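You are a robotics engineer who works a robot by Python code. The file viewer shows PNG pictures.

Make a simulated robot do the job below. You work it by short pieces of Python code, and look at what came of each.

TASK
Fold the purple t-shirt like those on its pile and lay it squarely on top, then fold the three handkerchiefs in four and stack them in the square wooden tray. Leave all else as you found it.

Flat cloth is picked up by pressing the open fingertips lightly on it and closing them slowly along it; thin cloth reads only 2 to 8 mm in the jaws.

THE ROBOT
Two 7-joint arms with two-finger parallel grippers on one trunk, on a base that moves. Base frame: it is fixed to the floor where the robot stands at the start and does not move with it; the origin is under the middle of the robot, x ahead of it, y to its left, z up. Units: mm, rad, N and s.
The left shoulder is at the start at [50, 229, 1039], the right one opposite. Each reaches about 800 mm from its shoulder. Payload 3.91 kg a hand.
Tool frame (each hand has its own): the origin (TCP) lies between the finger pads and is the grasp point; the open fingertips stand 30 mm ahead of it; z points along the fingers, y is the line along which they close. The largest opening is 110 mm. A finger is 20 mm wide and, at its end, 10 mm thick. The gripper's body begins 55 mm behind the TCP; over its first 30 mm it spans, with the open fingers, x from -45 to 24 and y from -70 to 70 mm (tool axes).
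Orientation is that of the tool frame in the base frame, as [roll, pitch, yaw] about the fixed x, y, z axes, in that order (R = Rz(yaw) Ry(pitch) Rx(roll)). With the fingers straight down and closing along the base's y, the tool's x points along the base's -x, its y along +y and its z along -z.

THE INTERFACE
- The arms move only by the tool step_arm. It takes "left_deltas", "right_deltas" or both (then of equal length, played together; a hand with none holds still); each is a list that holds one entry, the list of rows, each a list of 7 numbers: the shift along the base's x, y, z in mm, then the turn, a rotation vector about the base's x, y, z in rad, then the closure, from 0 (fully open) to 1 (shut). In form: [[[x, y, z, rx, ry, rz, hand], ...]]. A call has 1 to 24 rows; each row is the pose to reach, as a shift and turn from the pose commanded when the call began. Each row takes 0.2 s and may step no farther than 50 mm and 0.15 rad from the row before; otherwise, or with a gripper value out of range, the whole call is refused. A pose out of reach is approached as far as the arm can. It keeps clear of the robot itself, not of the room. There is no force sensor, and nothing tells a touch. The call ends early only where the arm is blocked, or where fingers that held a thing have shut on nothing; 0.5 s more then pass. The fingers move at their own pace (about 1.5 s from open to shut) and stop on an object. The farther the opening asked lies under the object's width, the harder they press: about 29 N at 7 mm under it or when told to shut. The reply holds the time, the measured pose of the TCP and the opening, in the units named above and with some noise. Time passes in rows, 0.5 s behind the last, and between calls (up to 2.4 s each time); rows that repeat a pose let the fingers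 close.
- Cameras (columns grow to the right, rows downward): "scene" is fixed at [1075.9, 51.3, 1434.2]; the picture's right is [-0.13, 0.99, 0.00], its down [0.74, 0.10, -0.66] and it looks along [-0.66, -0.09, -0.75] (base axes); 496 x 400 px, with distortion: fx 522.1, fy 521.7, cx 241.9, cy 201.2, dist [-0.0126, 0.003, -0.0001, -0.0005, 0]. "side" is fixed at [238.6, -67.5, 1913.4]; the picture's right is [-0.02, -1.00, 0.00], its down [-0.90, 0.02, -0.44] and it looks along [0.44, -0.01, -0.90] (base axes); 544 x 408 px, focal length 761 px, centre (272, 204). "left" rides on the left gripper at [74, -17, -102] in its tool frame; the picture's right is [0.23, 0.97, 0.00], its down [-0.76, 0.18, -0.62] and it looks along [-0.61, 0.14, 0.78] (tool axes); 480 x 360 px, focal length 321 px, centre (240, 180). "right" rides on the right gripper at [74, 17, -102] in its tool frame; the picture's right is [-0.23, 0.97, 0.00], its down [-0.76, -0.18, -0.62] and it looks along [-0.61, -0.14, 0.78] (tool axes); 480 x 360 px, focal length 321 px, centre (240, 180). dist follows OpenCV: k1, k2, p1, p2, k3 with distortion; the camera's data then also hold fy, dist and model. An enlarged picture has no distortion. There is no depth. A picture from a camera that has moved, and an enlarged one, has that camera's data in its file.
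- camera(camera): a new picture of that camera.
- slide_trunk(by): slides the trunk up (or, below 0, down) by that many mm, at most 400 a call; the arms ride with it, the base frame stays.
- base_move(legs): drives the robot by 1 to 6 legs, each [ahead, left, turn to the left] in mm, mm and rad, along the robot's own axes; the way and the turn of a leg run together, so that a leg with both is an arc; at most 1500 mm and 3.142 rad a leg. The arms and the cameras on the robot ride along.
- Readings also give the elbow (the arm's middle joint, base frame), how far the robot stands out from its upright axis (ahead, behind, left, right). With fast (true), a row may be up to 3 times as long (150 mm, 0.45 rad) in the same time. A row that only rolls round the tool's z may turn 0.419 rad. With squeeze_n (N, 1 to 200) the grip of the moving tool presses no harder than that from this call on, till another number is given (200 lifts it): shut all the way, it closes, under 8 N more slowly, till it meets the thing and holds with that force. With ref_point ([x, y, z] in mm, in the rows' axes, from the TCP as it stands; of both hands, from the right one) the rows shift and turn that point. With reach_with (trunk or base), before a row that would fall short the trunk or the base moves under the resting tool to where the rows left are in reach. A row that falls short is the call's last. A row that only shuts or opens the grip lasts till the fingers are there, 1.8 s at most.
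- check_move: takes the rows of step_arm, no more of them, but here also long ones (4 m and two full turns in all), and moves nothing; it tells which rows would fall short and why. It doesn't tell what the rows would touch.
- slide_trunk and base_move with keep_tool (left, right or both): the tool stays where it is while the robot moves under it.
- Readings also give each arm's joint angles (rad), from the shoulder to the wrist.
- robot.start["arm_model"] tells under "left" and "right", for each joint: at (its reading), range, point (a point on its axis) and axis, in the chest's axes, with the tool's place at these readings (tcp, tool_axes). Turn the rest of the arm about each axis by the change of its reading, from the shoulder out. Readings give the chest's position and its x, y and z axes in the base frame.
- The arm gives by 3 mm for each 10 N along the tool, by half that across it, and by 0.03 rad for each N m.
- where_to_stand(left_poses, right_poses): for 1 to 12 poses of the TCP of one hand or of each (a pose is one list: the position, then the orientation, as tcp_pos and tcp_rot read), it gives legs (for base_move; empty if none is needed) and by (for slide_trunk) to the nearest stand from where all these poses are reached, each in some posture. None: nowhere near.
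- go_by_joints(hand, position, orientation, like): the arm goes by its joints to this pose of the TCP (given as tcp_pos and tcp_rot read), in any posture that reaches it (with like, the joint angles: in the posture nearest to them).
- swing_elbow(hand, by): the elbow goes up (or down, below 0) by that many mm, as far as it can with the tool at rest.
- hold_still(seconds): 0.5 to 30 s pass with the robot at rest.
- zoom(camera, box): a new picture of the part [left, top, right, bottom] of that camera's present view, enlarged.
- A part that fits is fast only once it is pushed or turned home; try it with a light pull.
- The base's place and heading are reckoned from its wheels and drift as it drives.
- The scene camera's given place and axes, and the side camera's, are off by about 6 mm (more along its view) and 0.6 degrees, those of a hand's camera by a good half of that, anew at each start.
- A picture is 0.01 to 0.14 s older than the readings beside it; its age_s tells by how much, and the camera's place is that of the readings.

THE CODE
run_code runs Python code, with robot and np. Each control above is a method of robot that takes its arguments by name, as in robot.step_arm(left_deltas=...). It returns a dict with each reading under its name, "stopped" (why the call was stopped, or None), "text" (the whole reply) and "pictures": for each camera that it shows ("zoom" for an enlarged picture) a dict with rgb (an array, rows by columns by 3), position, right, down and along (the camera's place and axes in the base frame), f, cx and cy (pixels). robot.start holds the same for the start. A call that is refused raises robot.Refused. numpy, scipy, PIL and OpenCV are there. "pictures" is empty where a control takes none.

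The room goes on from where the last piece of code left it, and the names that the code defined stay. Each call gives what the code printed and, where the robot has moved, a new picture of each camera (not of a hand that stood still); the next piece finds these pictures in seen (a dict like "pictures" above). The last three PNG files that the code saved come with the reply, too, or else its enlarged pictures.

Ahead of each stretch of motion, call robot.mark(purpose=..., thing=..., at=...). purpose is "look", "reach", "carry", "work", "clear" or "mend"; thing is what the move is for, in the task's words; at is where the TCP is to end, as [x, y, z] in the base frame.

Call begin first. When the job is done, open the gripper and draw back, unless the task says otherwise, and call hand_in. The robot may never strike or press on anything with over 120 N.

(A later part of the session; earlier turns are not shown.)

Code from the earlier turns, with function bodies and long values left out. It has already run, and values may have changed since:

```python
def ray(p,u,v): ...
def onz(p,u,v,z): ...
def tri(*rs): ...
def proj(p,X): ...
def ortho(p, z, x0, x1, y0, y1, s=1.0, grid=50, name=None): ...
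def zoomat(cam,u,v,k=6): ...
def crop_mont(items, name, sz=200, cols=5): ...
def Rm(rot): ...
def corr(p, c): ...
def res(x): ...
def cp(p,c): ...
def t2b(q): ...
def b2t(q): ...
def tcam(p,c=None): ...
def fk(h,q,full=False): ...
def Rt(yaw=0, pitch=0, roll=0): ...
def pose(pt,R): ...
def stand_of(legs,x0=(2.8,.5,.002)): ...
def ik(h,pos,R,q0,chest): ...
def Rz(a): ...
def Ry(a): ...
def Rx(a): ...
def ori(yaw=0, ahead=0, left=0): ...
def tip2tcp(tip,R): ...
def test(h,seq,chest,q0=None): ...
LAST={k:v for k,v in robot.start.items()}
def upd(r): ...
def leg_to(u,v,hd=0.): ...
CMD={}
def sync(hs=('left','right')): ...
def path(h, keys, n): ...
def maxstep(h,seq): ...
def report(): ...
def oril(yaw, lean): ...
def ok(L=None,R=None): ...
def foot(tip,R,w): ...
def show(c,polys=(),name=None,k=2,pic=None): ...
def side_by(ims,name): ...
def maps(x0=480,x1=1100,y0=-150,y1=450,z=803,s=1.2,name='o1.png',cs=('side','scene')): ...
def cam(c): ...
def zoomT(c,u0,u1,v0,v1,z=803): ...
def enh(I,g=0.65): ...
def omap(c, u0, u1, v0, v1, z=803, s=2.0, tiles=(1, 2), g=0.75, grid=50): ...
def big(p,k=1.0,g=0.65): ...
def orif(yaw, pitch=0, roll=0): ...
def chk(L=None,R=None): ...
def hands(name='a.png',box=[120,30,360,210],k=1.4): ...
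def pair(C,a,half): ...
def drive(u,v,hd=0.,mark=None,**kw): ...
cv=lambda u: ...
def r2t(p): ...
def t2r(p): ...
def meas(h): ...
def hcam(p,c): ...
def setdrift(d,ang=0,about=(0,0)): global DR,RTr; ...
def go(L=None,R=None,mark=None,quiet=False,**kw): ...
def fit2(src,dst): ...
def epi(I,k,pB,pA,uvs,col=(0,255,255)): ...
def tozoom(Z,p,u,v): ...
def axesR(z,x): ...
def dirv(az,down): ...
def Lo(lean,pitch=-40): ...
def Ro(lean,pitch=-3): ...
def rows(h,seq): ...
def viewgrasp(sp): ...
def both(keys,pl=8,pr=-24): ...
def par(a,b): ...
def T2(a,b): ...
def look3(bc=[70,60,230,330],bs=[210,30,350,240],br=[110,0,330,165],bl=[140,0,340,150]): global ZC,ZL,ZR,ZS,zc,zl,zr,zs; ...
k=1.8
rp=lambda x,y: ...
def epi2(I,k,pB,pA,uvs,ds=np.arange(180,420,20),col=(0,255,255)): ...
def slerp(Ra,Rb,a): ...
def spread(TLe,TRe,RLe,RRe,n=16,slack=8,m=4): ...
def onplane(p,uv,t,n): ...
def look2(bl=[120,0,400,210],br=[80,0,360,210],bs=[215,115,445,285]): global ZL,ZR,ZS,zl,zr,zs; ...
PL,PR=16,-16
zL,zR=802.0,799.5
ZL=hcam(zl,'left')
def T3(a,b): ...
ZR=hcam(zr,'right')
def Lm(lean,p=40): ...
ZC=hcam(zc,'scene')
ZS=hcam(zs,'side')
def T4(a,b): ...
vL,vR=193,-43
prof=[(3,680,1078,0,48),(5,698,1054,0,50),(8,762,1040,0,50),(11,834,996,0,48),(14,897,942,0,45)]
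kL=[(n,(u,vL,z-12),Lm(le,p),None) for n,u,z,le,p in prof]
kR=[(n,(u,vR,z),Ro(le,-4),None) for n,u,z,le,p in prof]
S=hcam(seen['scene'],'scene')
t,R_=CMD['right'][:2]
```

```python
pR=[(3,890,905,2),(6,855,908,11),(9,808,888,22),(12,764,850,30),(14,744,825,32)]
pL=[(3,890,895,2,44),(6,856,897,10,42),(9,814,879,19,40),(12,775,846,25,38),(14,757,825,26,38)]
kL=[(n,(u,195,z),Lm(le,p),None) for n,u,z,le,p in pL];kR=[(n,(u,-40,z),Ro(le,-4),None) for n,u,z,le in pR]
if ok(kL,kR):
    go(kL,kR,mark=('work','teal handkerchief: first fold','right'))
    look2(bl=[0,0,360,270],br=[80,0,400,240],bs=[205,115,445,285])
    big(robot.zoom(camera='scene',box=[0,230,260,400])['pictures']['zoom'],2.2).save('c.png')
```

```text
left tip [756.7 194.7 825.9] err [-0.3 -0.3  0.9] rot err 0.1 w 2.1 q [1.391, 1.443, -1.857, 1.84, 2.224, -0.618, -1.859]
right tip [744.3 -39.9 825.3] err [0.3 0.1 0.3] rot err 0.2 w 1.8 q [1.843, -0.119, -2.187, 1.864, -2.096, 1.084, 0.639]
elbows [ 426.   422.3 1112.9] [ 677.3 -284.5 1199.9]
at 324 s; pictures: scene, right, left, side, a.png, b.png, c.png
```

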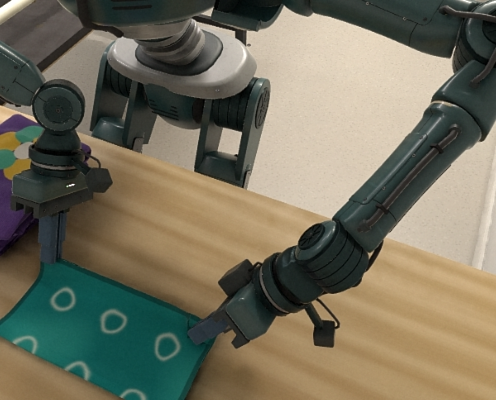

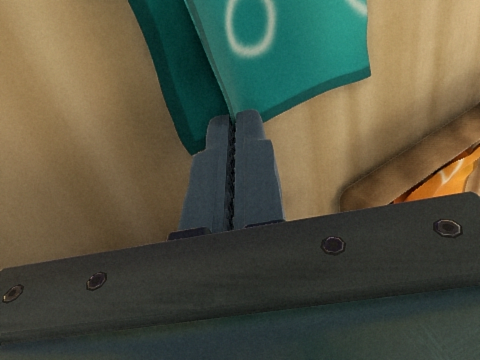

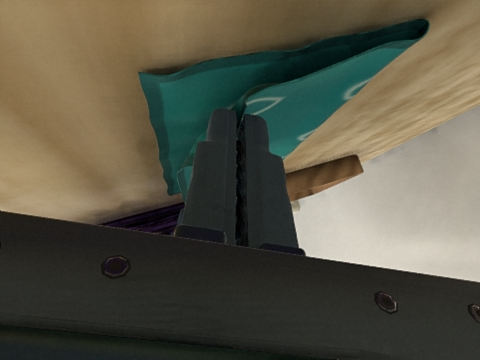

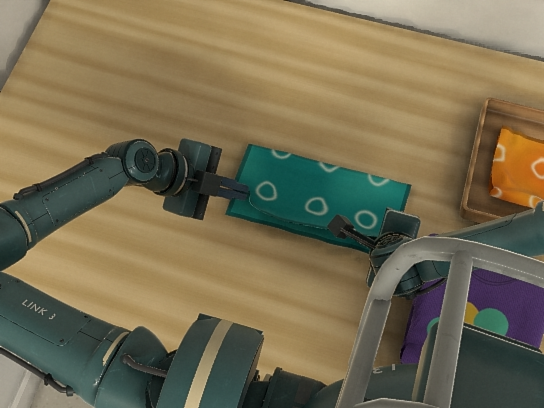

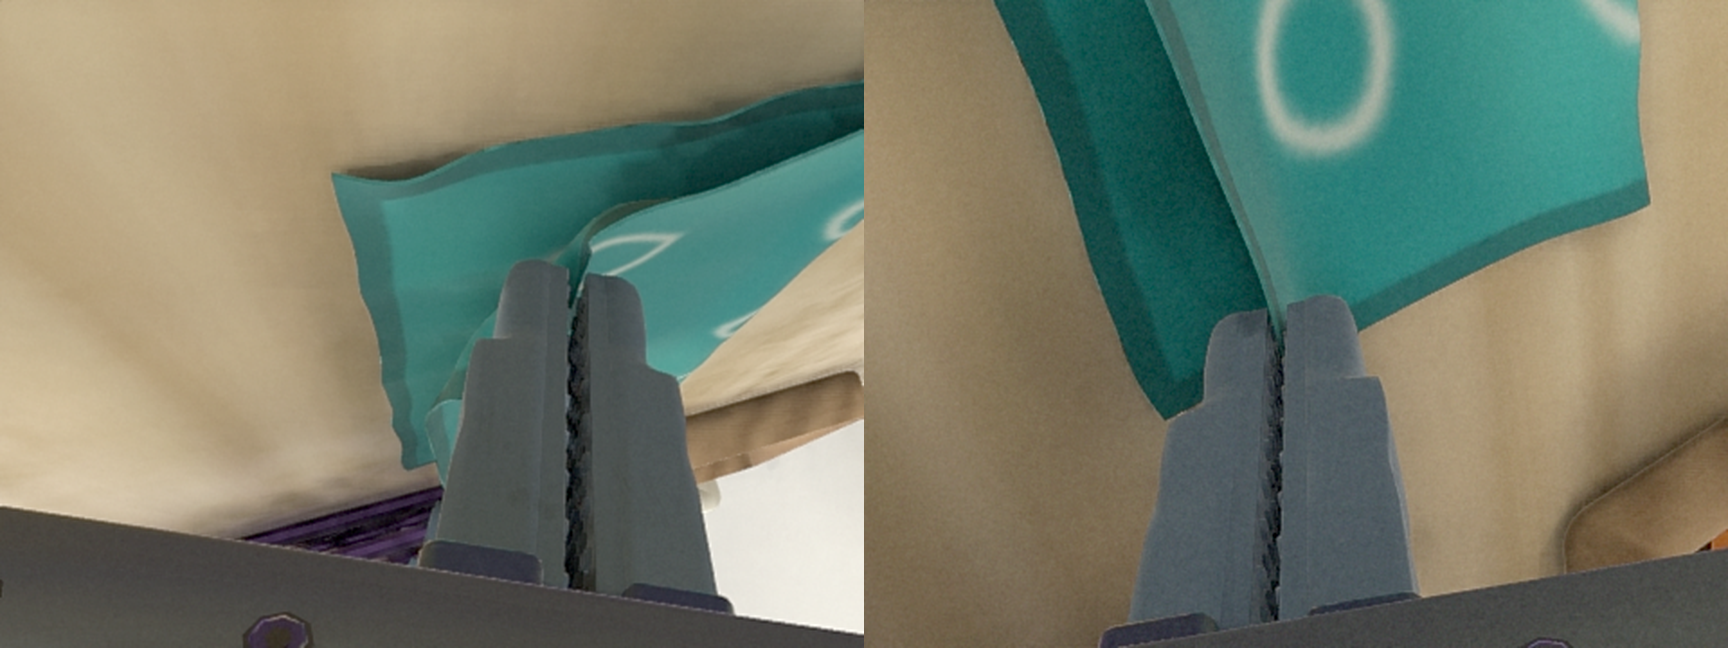

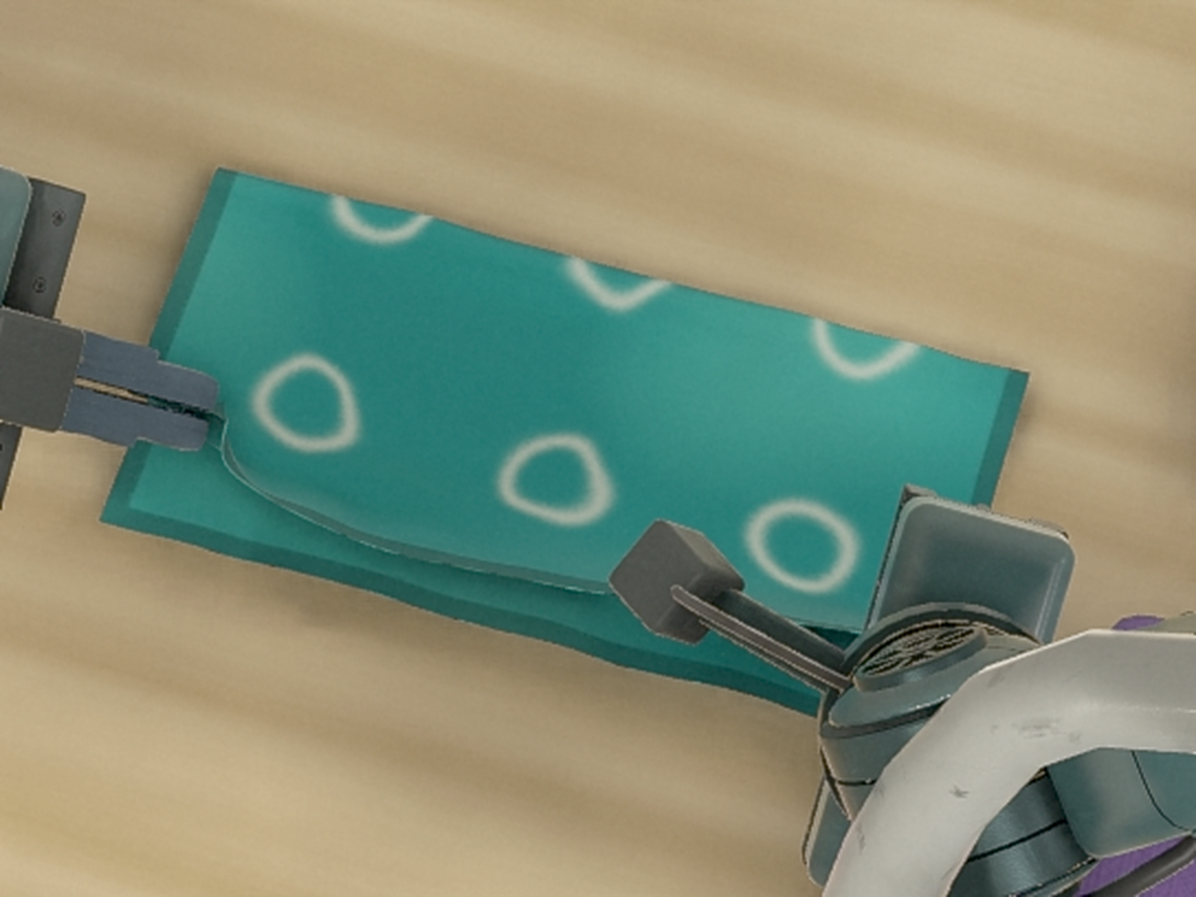

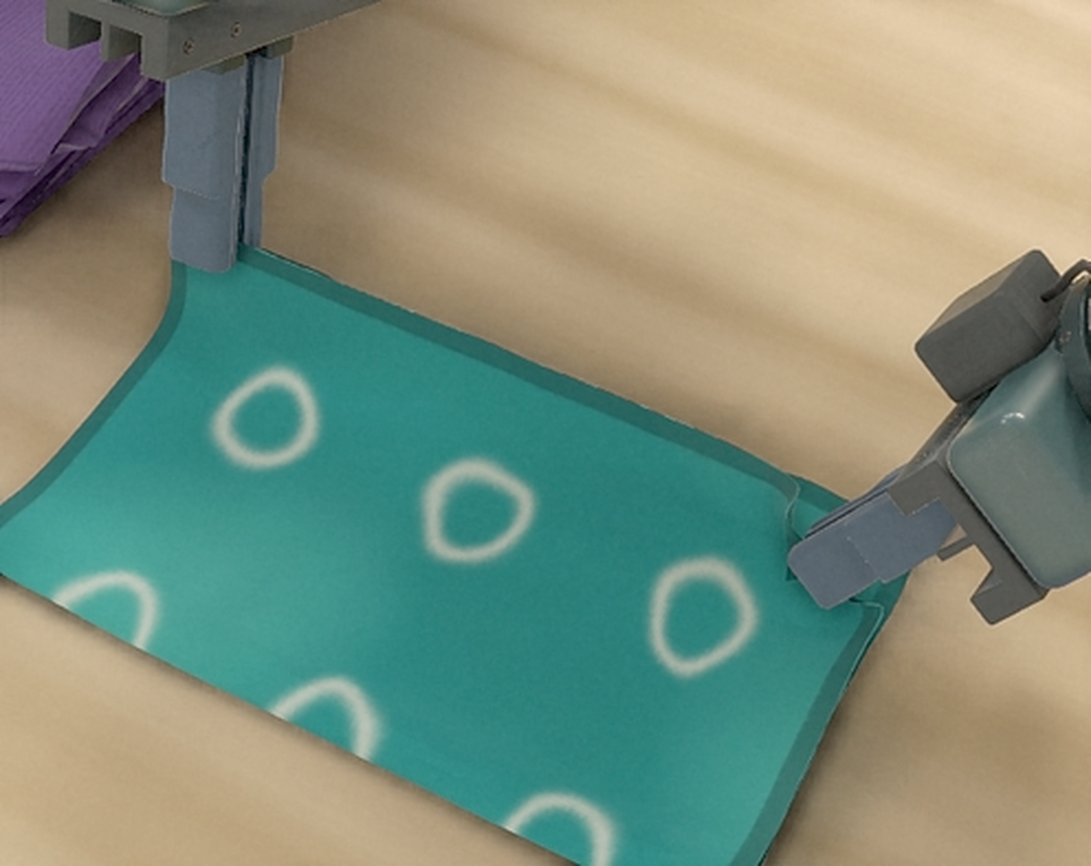

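```python
print('BL',onz(ZS,101/2.2,520/2.2,801),'crease',onz(ZS,217/2.2,167/2.2,807),onz(ZS,620/2.2,272/2.2,807),onz(ZS,1029/2.2,374/2.2,807),'hem',onz(ZS,815/2.2,716/2.2,801))
print('BR',onz(ZR,(1166-864)/k,421/k,800),onz(ZR,(1650-864)/k,204/k,805))
for p in((306,403),(555,480),(802,546)): print(onz(ZS,p[0]/2.2,p[1]/2.2,808))
```

```text
BL [720.4 216.4 801. ] crease [851.8 218.3 807. ] [851.7  80.  807. ] [853.3 -56.5 807. ] hem [720.  -17.7 801. ]
BR [726.5 -54.1 800. ] [858. -56. 805.]
[775.8 164.7 808. ]
[772.2  80.7 808. ]
[772.2  -0.2 808. ]
at 324 s; pictures: none, as the robot has not moved
```

```python
kL=[(3,(752,195,814),None,None)];kR=[(3,(736,-40,810),None,None)]
if ok(kL,kR): go(kL,kR,mark=('work','teal handkerchief: first fold','right'),quiet=True)
kL=[(2,None,None,16),(5,(726,216,819),None,18),(8,(712,226,865),Lm(20,30),30)];kR=[(2,None,None,16),(5,(708,-42,818),None,18),(8,(700,-38,872),None,30)]
if ok(kL,kR): go(kL,kR,mark=('clear','teal handkerchief','right'))
omap('scene',690,890,-90,250,z=803,s=3,tiles=(1,1)).save('a.png');omap('side',690,890,-90,250,z=803,s=3,tiles=(1,1)).save('b.png')
```

```text
left tip [711.6 226.2 865.6] err [-0.4  0.2  0.6] rot err 0.4 w 29.9 q [1.433, 1.628, -1.723, 2.019, 1.927, -0.846, -1.504]
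right tip [700.2 -37.9 872.4] err [0.2 0.1 0.4] rot err 0.3 w 29.6 q [1.943, -0.112, -2.059, 2.018, -2.004, 1.194, 0.693]
elbows [ 370.4  427.  1124.9] [ 668.1 -285.3 1231. ]
at 328 s; pictures: scene, right, left, side, a.png, b.png
```

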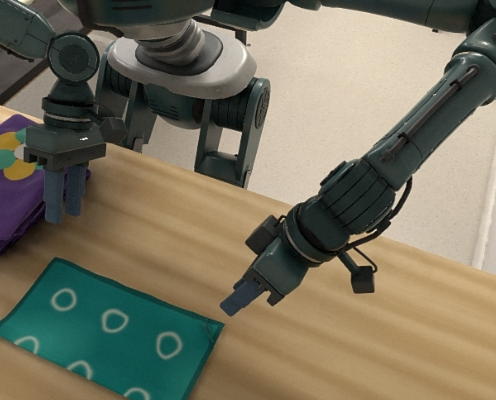

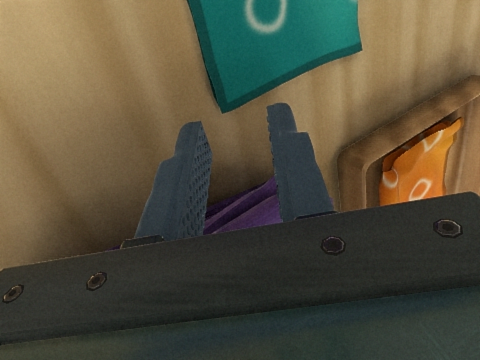

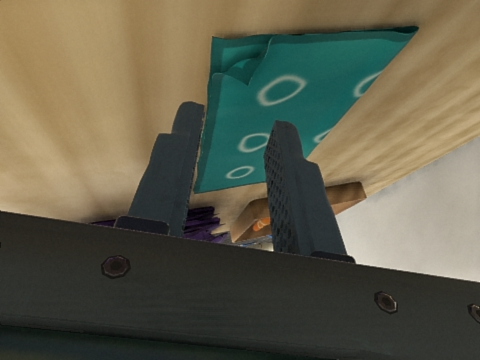

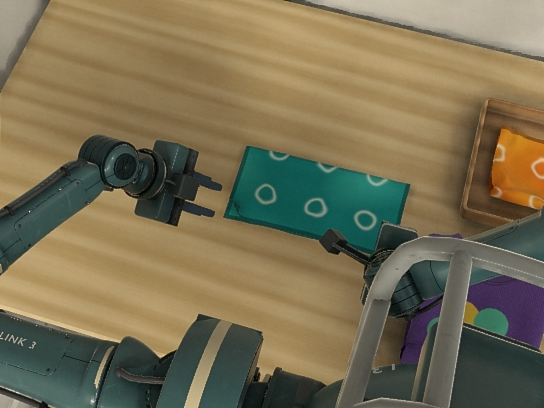

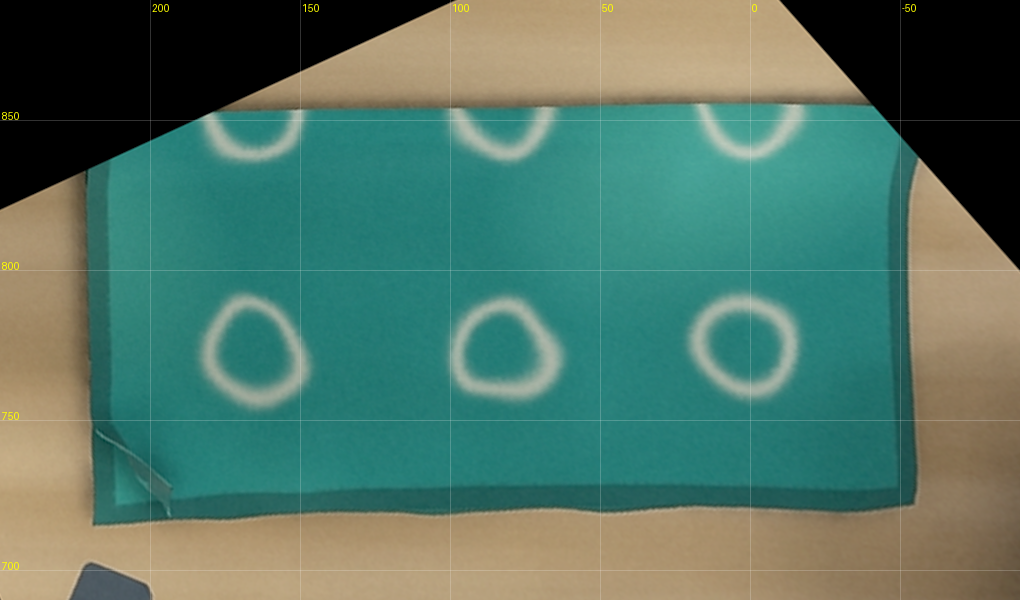

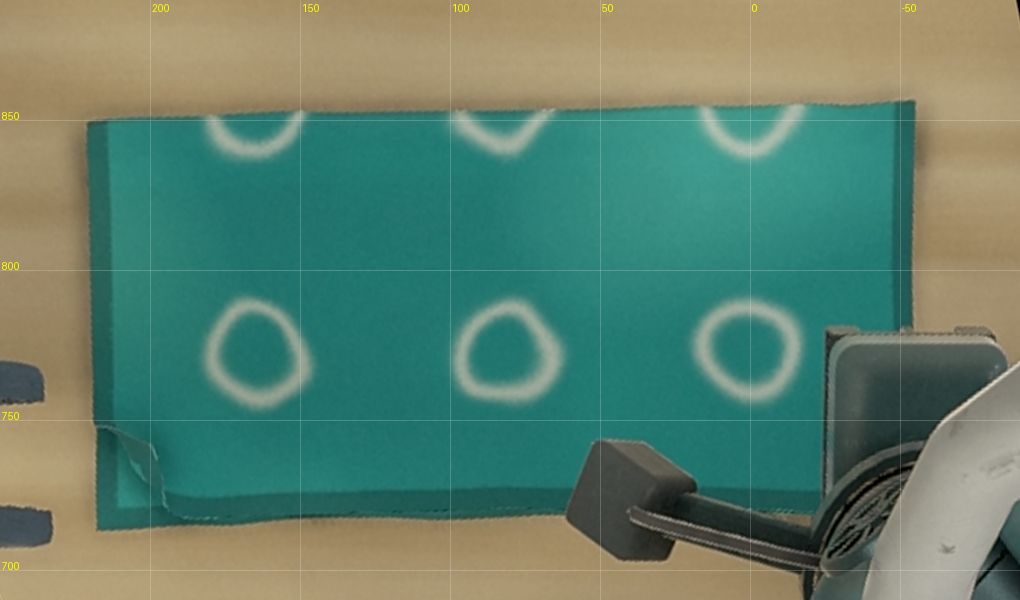

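```python
side_by([big(robot.zoom(camera='left',box=[180,10,320,115])['pictures']['zoom'],1.8),big(robot.zoom(camera='scene',box=[170,295,250,360])['pictures']['zoom'],1.6)],'a.png')
```

```text
at 328 s; pictures: a.png
```

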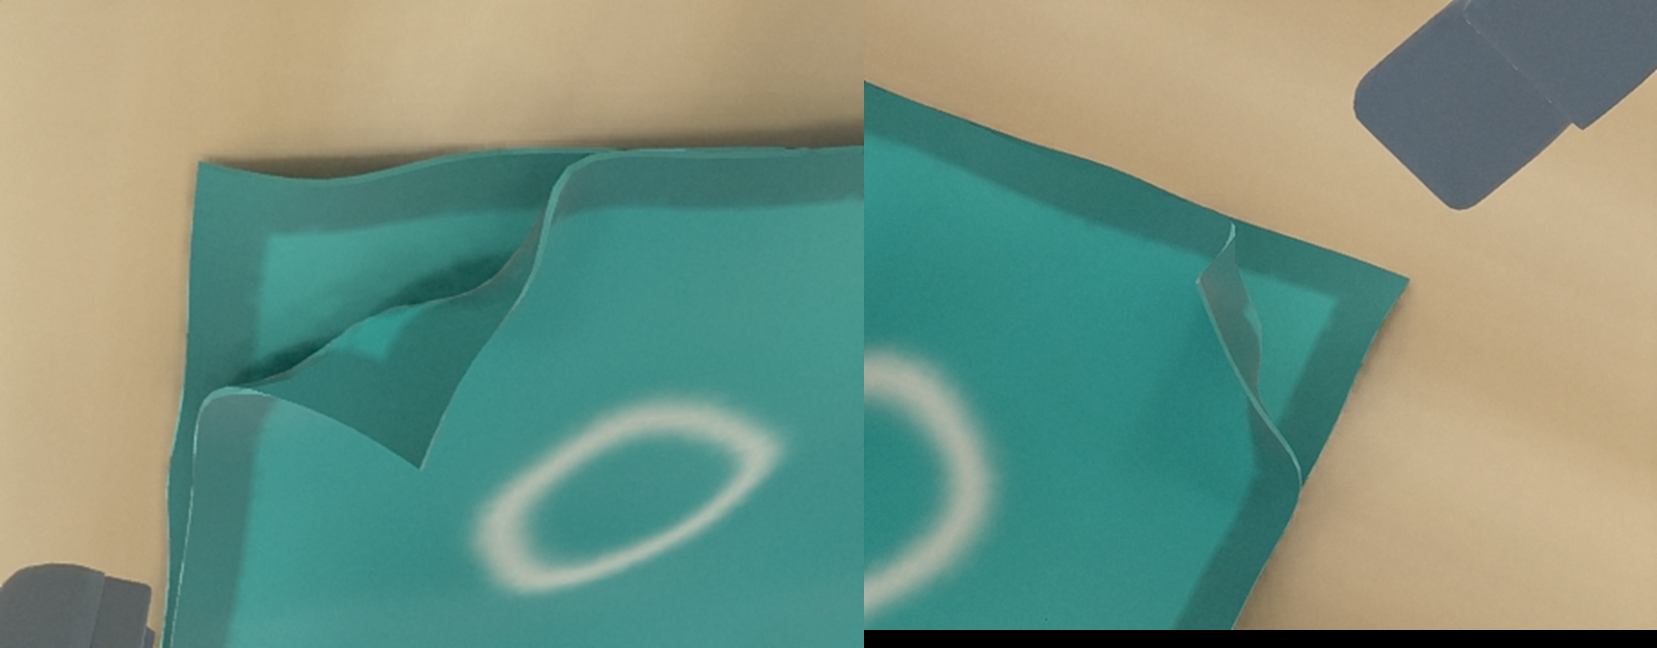

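```python
uL,uR,vm=833,744,82.5;a0=1.4
def to_mid(PL,PR):
    kL=[(6,(770,190,880),orif(-120,24),45),(13,(uL,vm+6,842),orif(-180+a0,PL),56),(15,(uL,vm+1,818),None,None)]
    kR=[(7,(712,0,872),orif(-130,-20),42),(13,(uR-3,vm-8,842),orif(-180+a0,PR),56),(15,(uR,vm-1,818),None,None)]
    return kL,kR
kL,kR=to_mid(PL,PR)
if ok(kL+[(17,(uL,vm+1,801),None,None)],kR+[(17,(uR,vm-1,799),None,None)]):
    go(kL,kR,mark=('reach','teal handkerchief: midline for the second fold','right'))
    side_by([enh(show(c,foot(CMD[c][0]*[1,1,0]+[0,0,803],CMD[c][1],56),k=1.8,pic=cam(c)),.8) for c in('left','right')],'a.png')
```

```text
left tip [832.5  83.4 819.1] err [-0.5 -0.1  1.1] rot err 0.2 w 54.9 q [1.497, 0.489, -1.787, 1.169, 1.789, -1.536, -2.477]
right tip [744.   81.  818.3] err [-0.  -0.5  0.3] rot err 0.2 w 55.6 q [1.581, -0.384, -1.937, 1.185, -1.716, 1.236, 1.63]
elbows [ 653.9  248.8 1105.1] [ 658.9 -203.7 1125.9]
at 331 s; pictures: scene, right, left, side, a.png
```

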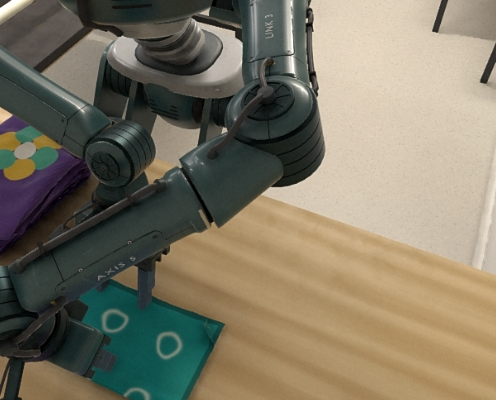

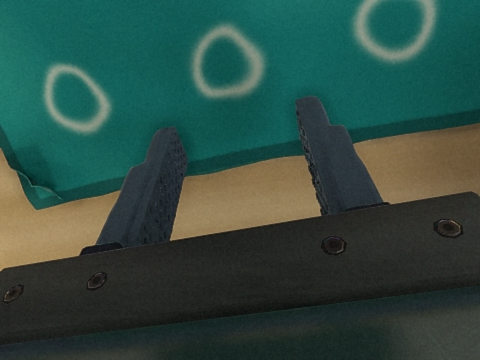

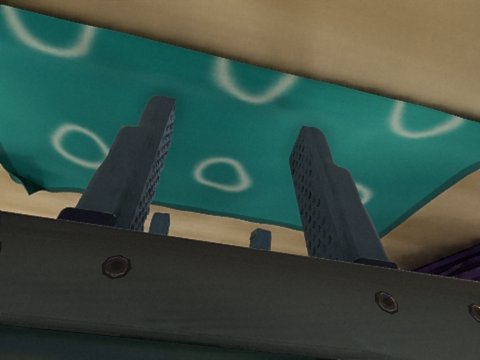

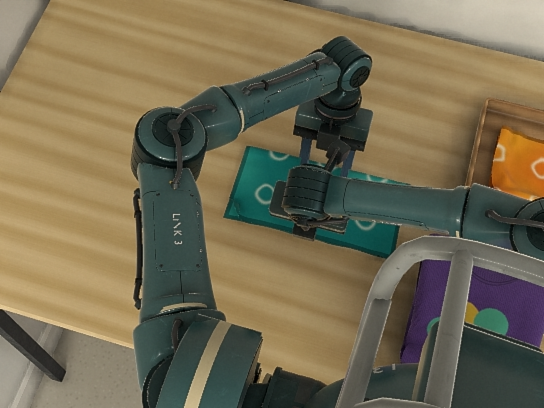

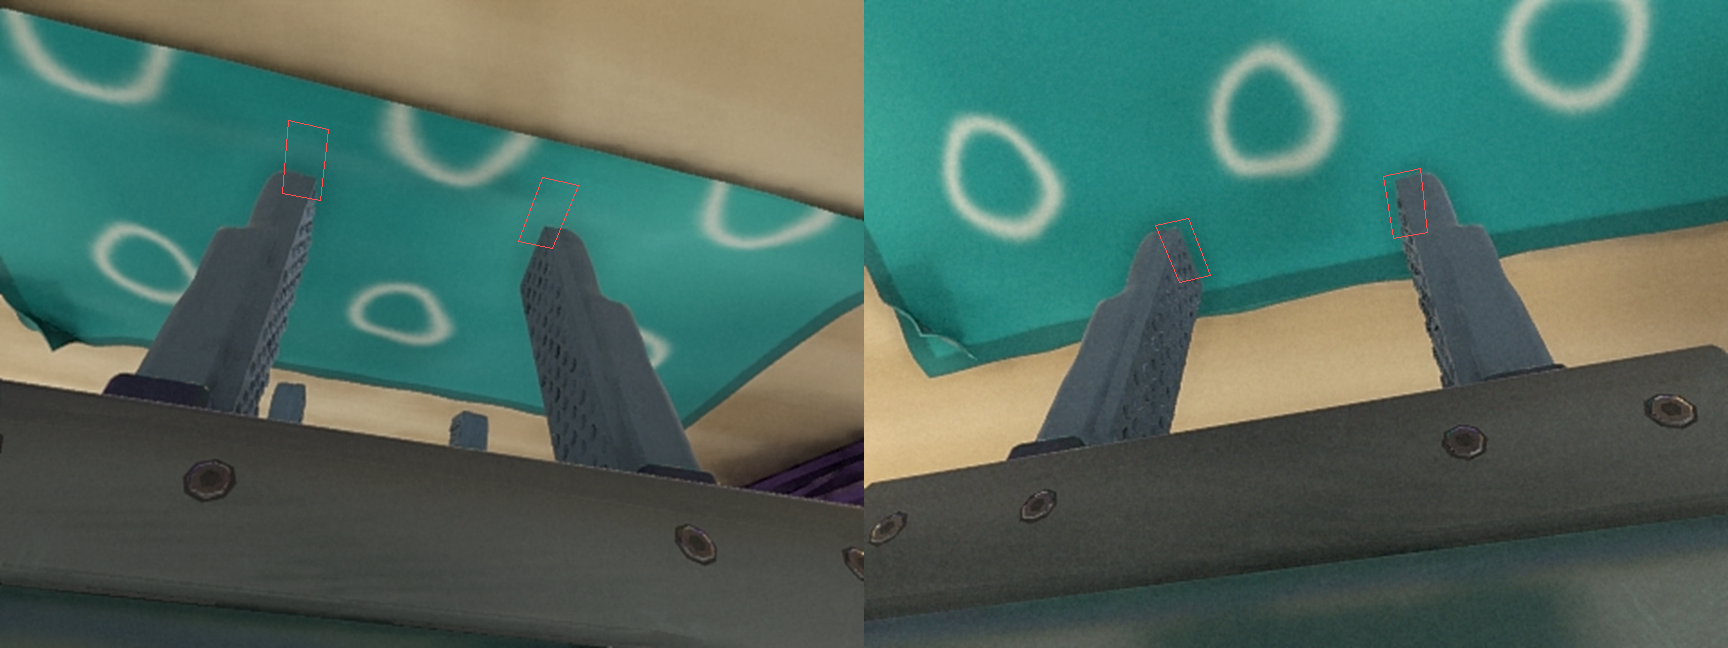

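```python
SL=hcam(seen['left'],'left');SR=hcam(seen['right'],'right')
a=onz(SR,(1274-864)/1.8,113/1.8,802);b=onz(SL,458/1.8,145/1.8,806);c=onz(SL,400/1.8,313/1.8,804);print(a,b,c)
vR_=a[1]-1.0;vL_=(b[1]+c[1])/2+0.5
kL=[(2,(uL,vL_,zL),None,56),(3,None,None,56),(8,None,None,14),(10,(uL,vL_,zL+2.5),None,0),(12,None,None,0)]
kR=[(2,(uR+1,vR_,zR),None,56),(3,None,None,56),(8,None,None,14),(10,(uR+1,vR_,zR+2.5),None,0),(12,None,None,0)]
if abs(vR_-vm)<5 and abs(vL_-vm)<5 and ok(kL,kR): go(kL,kR,mark=('work','teal handkerchief: pinch the midline','right'))
hands();big(robot.zoom(camera='side',box=[455,100,544,235])['pictures']['zoom'],2).save('b.png')
```

```text
[775.7  80.1 802. ] [850.9  80.8 806. ] [777.5  80.4 804. ]
left tip [831.8  81.3 805. ] err [-1.2  0.2  0.5] rot err 0.2 w 3.1 q [1.47, 0.48, -1.784, 1.159, 1.768, -1.515, -2.471]
right tip [745.4  78.7 802.2] err [ 0.4 -0.4  0.2] rot err 0.2 w 2.9 q [1.55, -0.387, -1.963, 1.168, -1.731, 1.215, 1.632]
elbows [ 653.4  246.7 1096.9] [ 657.5 -203.5 1116.9]
at 336 s; pictures: scene, right, left, side, a.png, b.png
```

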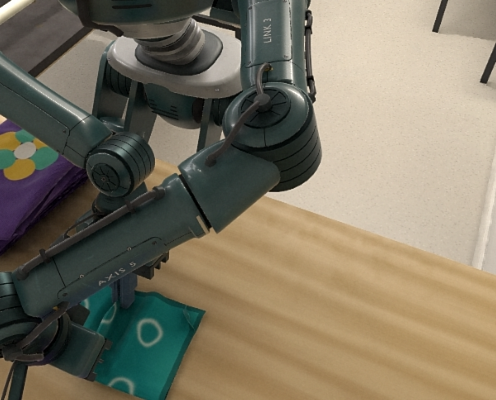

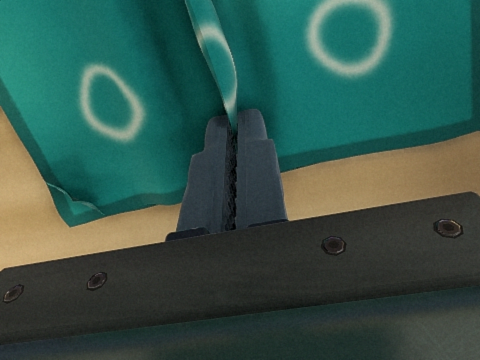

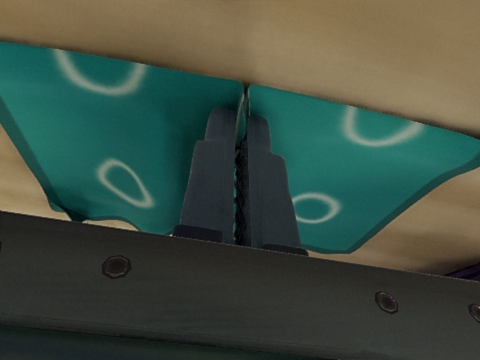

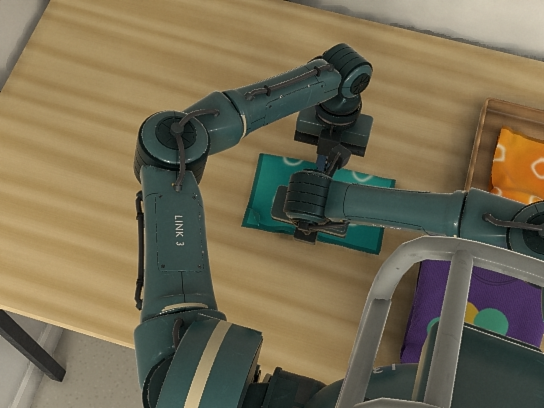

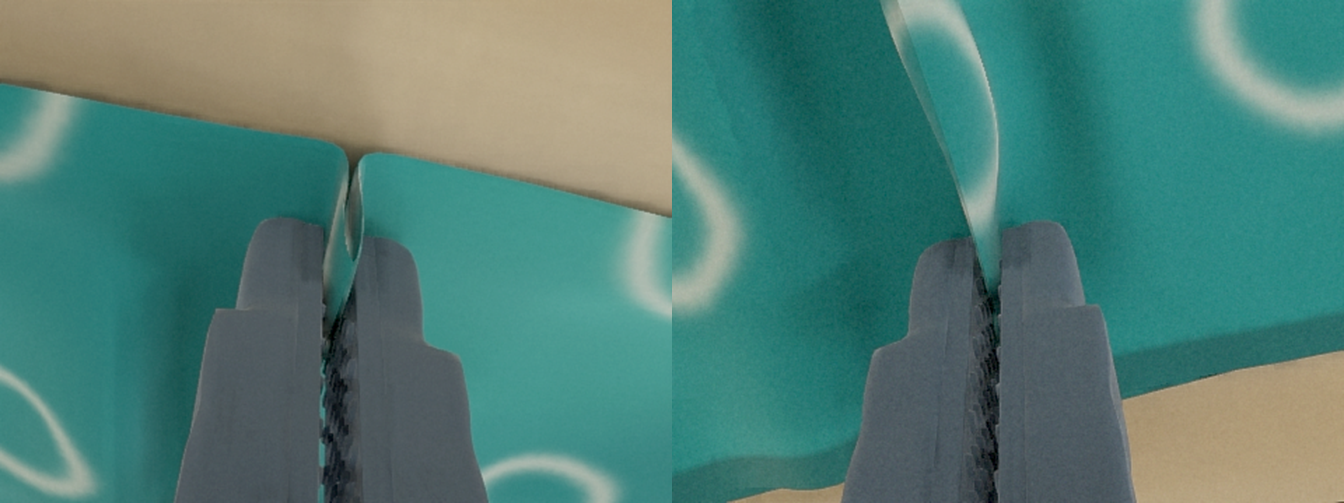

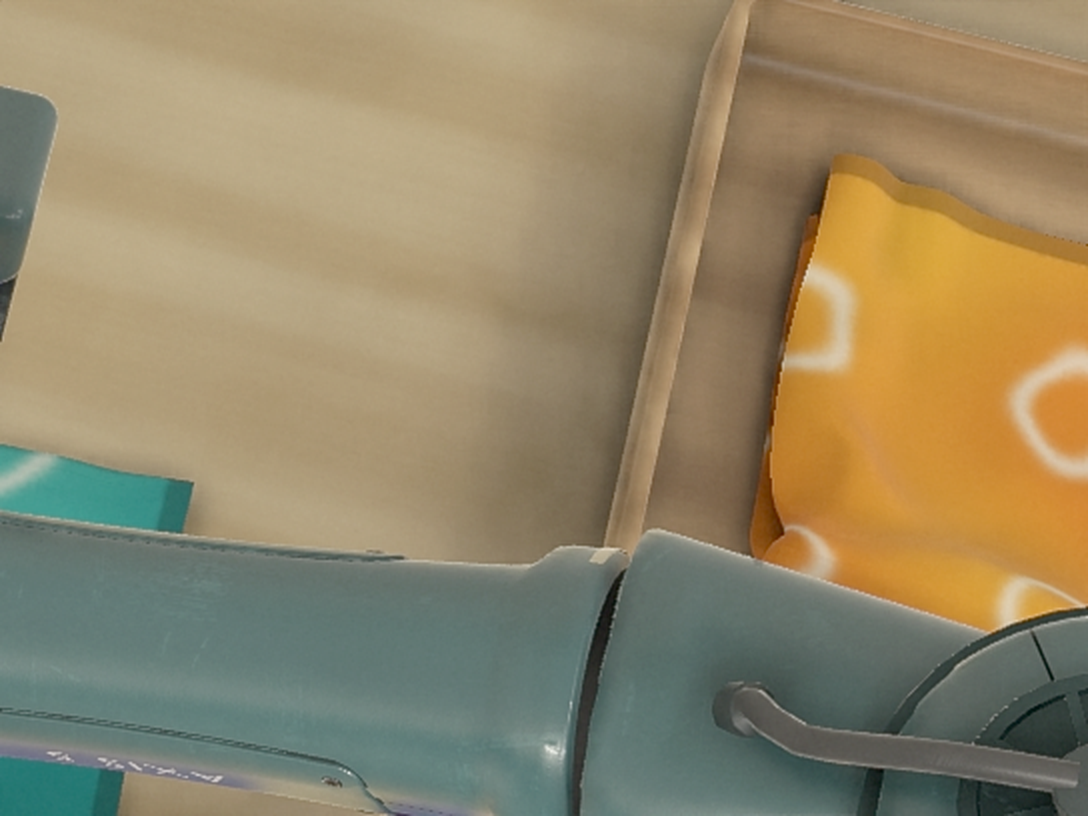

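```python
Cm=(CMD['left'][0]+CMD['right'][0])/2;HALF=43.3
kL,kR=both([(4,(Cm[0],Cm[1],860),a0,0),(8,(795,68,940),7,2),(12,(825,20,975),34,8),(17,(900,-95,985),62,22),(23,(1010,-222,980),86,38)],pl=PL,pr=PR)
if ok(kL,kR): go(kL,kR,mark=('carry','teal handkerchief into the tray','right'))
if min(LAST['left_gripper_width'] if 'left_gripper_width' in LAST else 9,9)>0: pass
look2(bl=[60,0,420,270],br=[60,0,420,270],bs=[400,0,544,150])
```

```text
left tip [1012.4 -180.7  982.1] err [-0.7 -1.9  2.1] rot err 0.3 w 3.1 q [1.7, -0.002, -1.752, 0.922, 1.426, -0.894, -0.707]
right tip [1006.3 -265.2  980.3] err [-0.7  0.   0.3] rot err 0.1 w 2.9 q [1.763, 0.651, -1.831, 1.395, -1.681, 0.773, -0.737]
elbows [ 682.3  101.1 1167.1] [ 636.9 -509.9 1173.9]
at 341 s; pictures: scene, right, left, side, a.png, b.png
```

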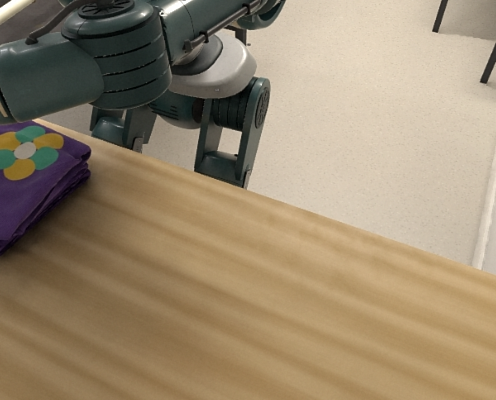

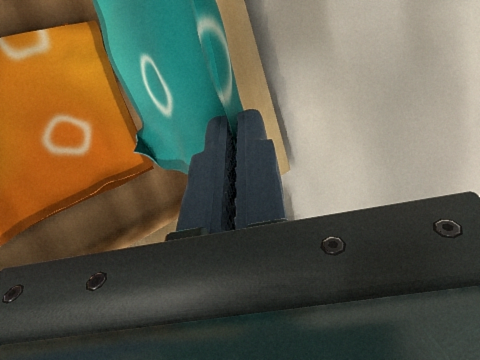

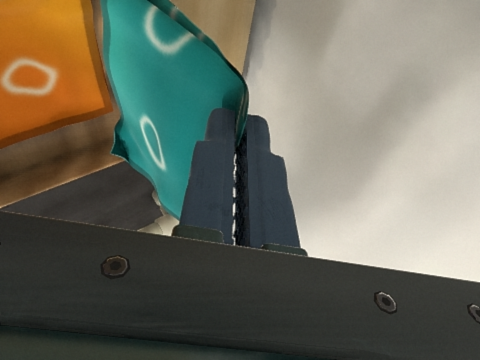

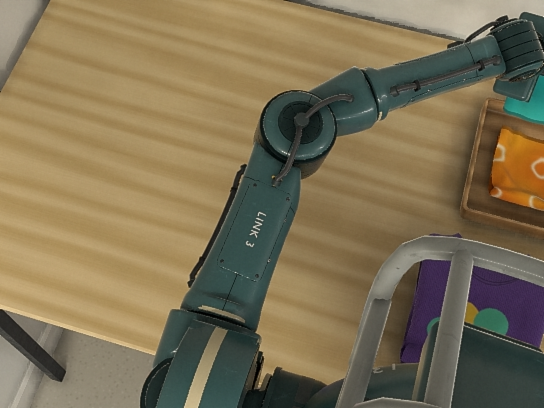

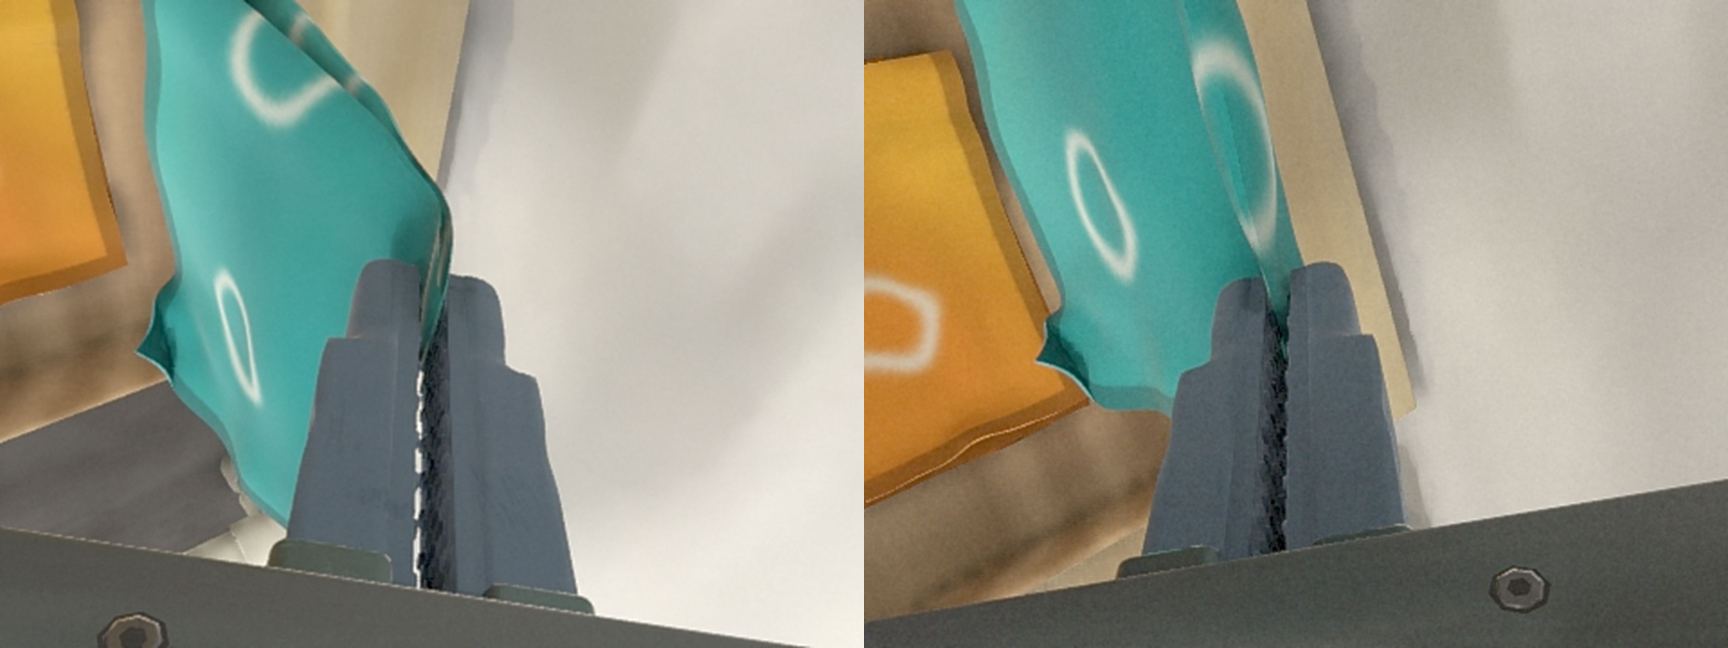

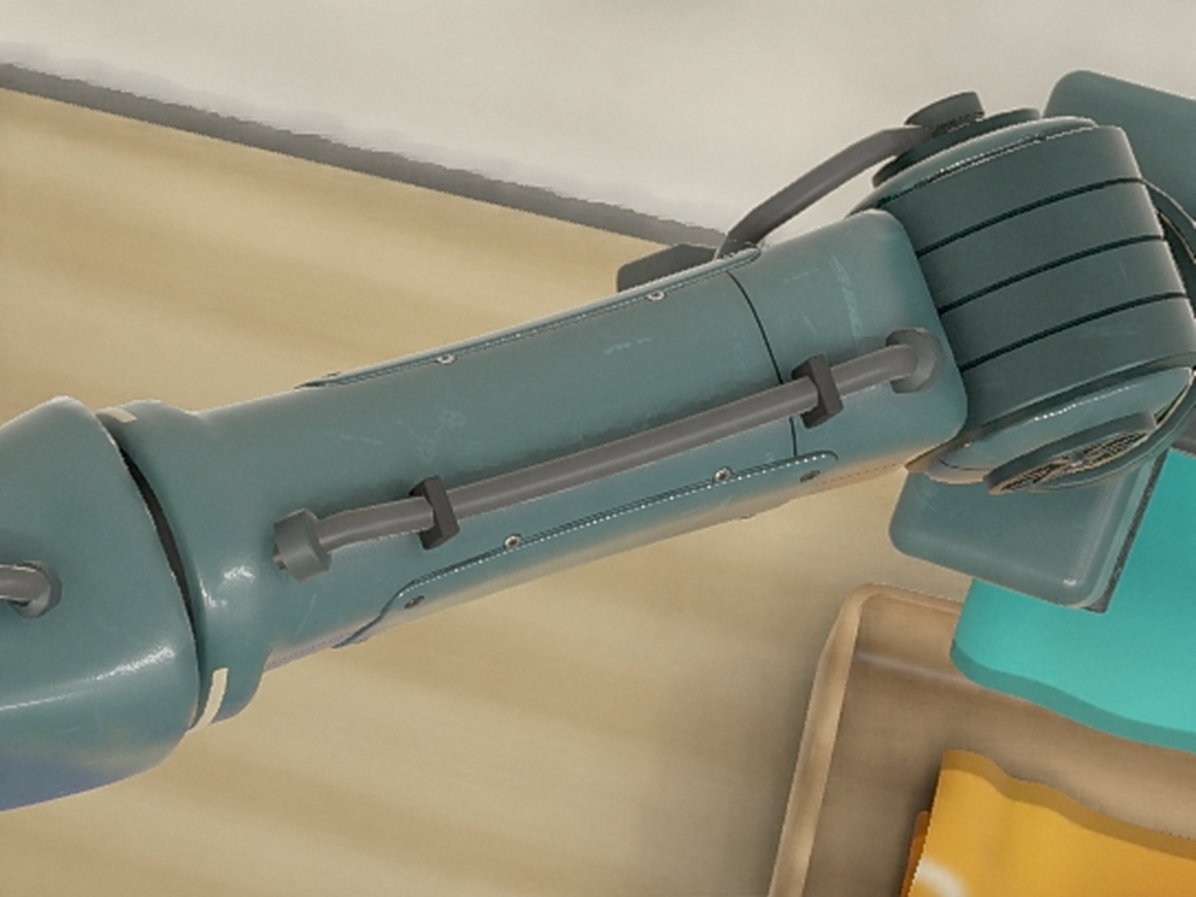

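```python
print(tri(ray(ZL,137/k,350/k),ray(ZR,(1037-864)/k,360/k)))
for z in(868,876): print(onz(ZS,953/2.2,660/2.2,z),onz(ZS,1190/2.2,748/2.2,z),onz(ZR,(965-864)/k,30/k,z),onz(ZR,(1060-864)/k,310/k,z))
print('orange',onz(ZR,(945-864)/k,52/k,818),onz(ZR,(1090-864)/k,405/k,810),onz(ZL,125/k,262/k,810),'rim',onz(ZS,865/2.2,590/2.2,835),onz(ZS,960/2.2,606/2.2,835))
```

```text
(array([ 978.6, -269.6,  891.3]), [1.6, 1.6])
[ 993.7 -166.3  868. ] [ 984.4 -231.   868. ] [1000.  -182.7  868. ] [ 994.2 -262.1  868. ]
[ 988. -165.  876.] [ 978.7 -229.1  876. ] [ 997.8 -184.3  876. ] [ 992.2 -261.1  876. ]
orange [1004.9 -177.6  818. ] [1005.3 -308.2  810. ] [1002.  -311.2  810. ] rim [1033.3 -144.7  835. ] [1035.6 -170.9  835. ]
at 341 s; pictures: none, as the robot has not moved
```

```python
HALF=42.5;vc=-244
for u0 in(1072,1062,1052):
    keys=[(3,(u0-6,vc+3,962),90,42),(5,(u0,vc,930),90,42),(7,(1040,vc,919),90,40),(9,(1002,vc,904),90,36),(11,(965,vc,884),90,31),(14,(918,vc,855),90,24)]
    kL,kR=both(keys,pl=PL,pr=PR)
    if ok(kL,kR):
        print(u0);go(kL,kR,mark=('carry','teal handkerchief into the tray','right'))
        look2(bl=[60,0,420,270],br=[60,0,420,270],bs=[440,80,544,240]);break
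```

```text
NOT OK {'left': (np.float64(25.5), 0.044), 'right': (np.float64(28.4), 0.044)} left hand would fall short: row 5 (row 5: joint 2, 4 at its end (1 is at the shoulder); short by 8.0 mm and 0.0 rad; another posture of the arm reaches the last pose; with reach_with the robot looks for a place from which the rows are in reach)
1062
left tip [ 917.8 -201.6  855.5] err [-0.2 -0.1  0.5] rot err 0.1 w 3.1 q [1.578, 0.024, -1.866, 1.164, 1.398, -0.88, -0.382]
right tip [ 917.2 -286.6  855.3] err [-0.8 -0.1  0.3] rot err 0.1 w 2.9 q [1.635, 0.768, -1.922, 1.578, -1.656, 0.782, -0.752]
elbows [ 684.9  109.5 1126. ] [ 618.5 -540.3 1137.9]
at 346 s; pictures: scene, right, left, side, a.png, b.png
```

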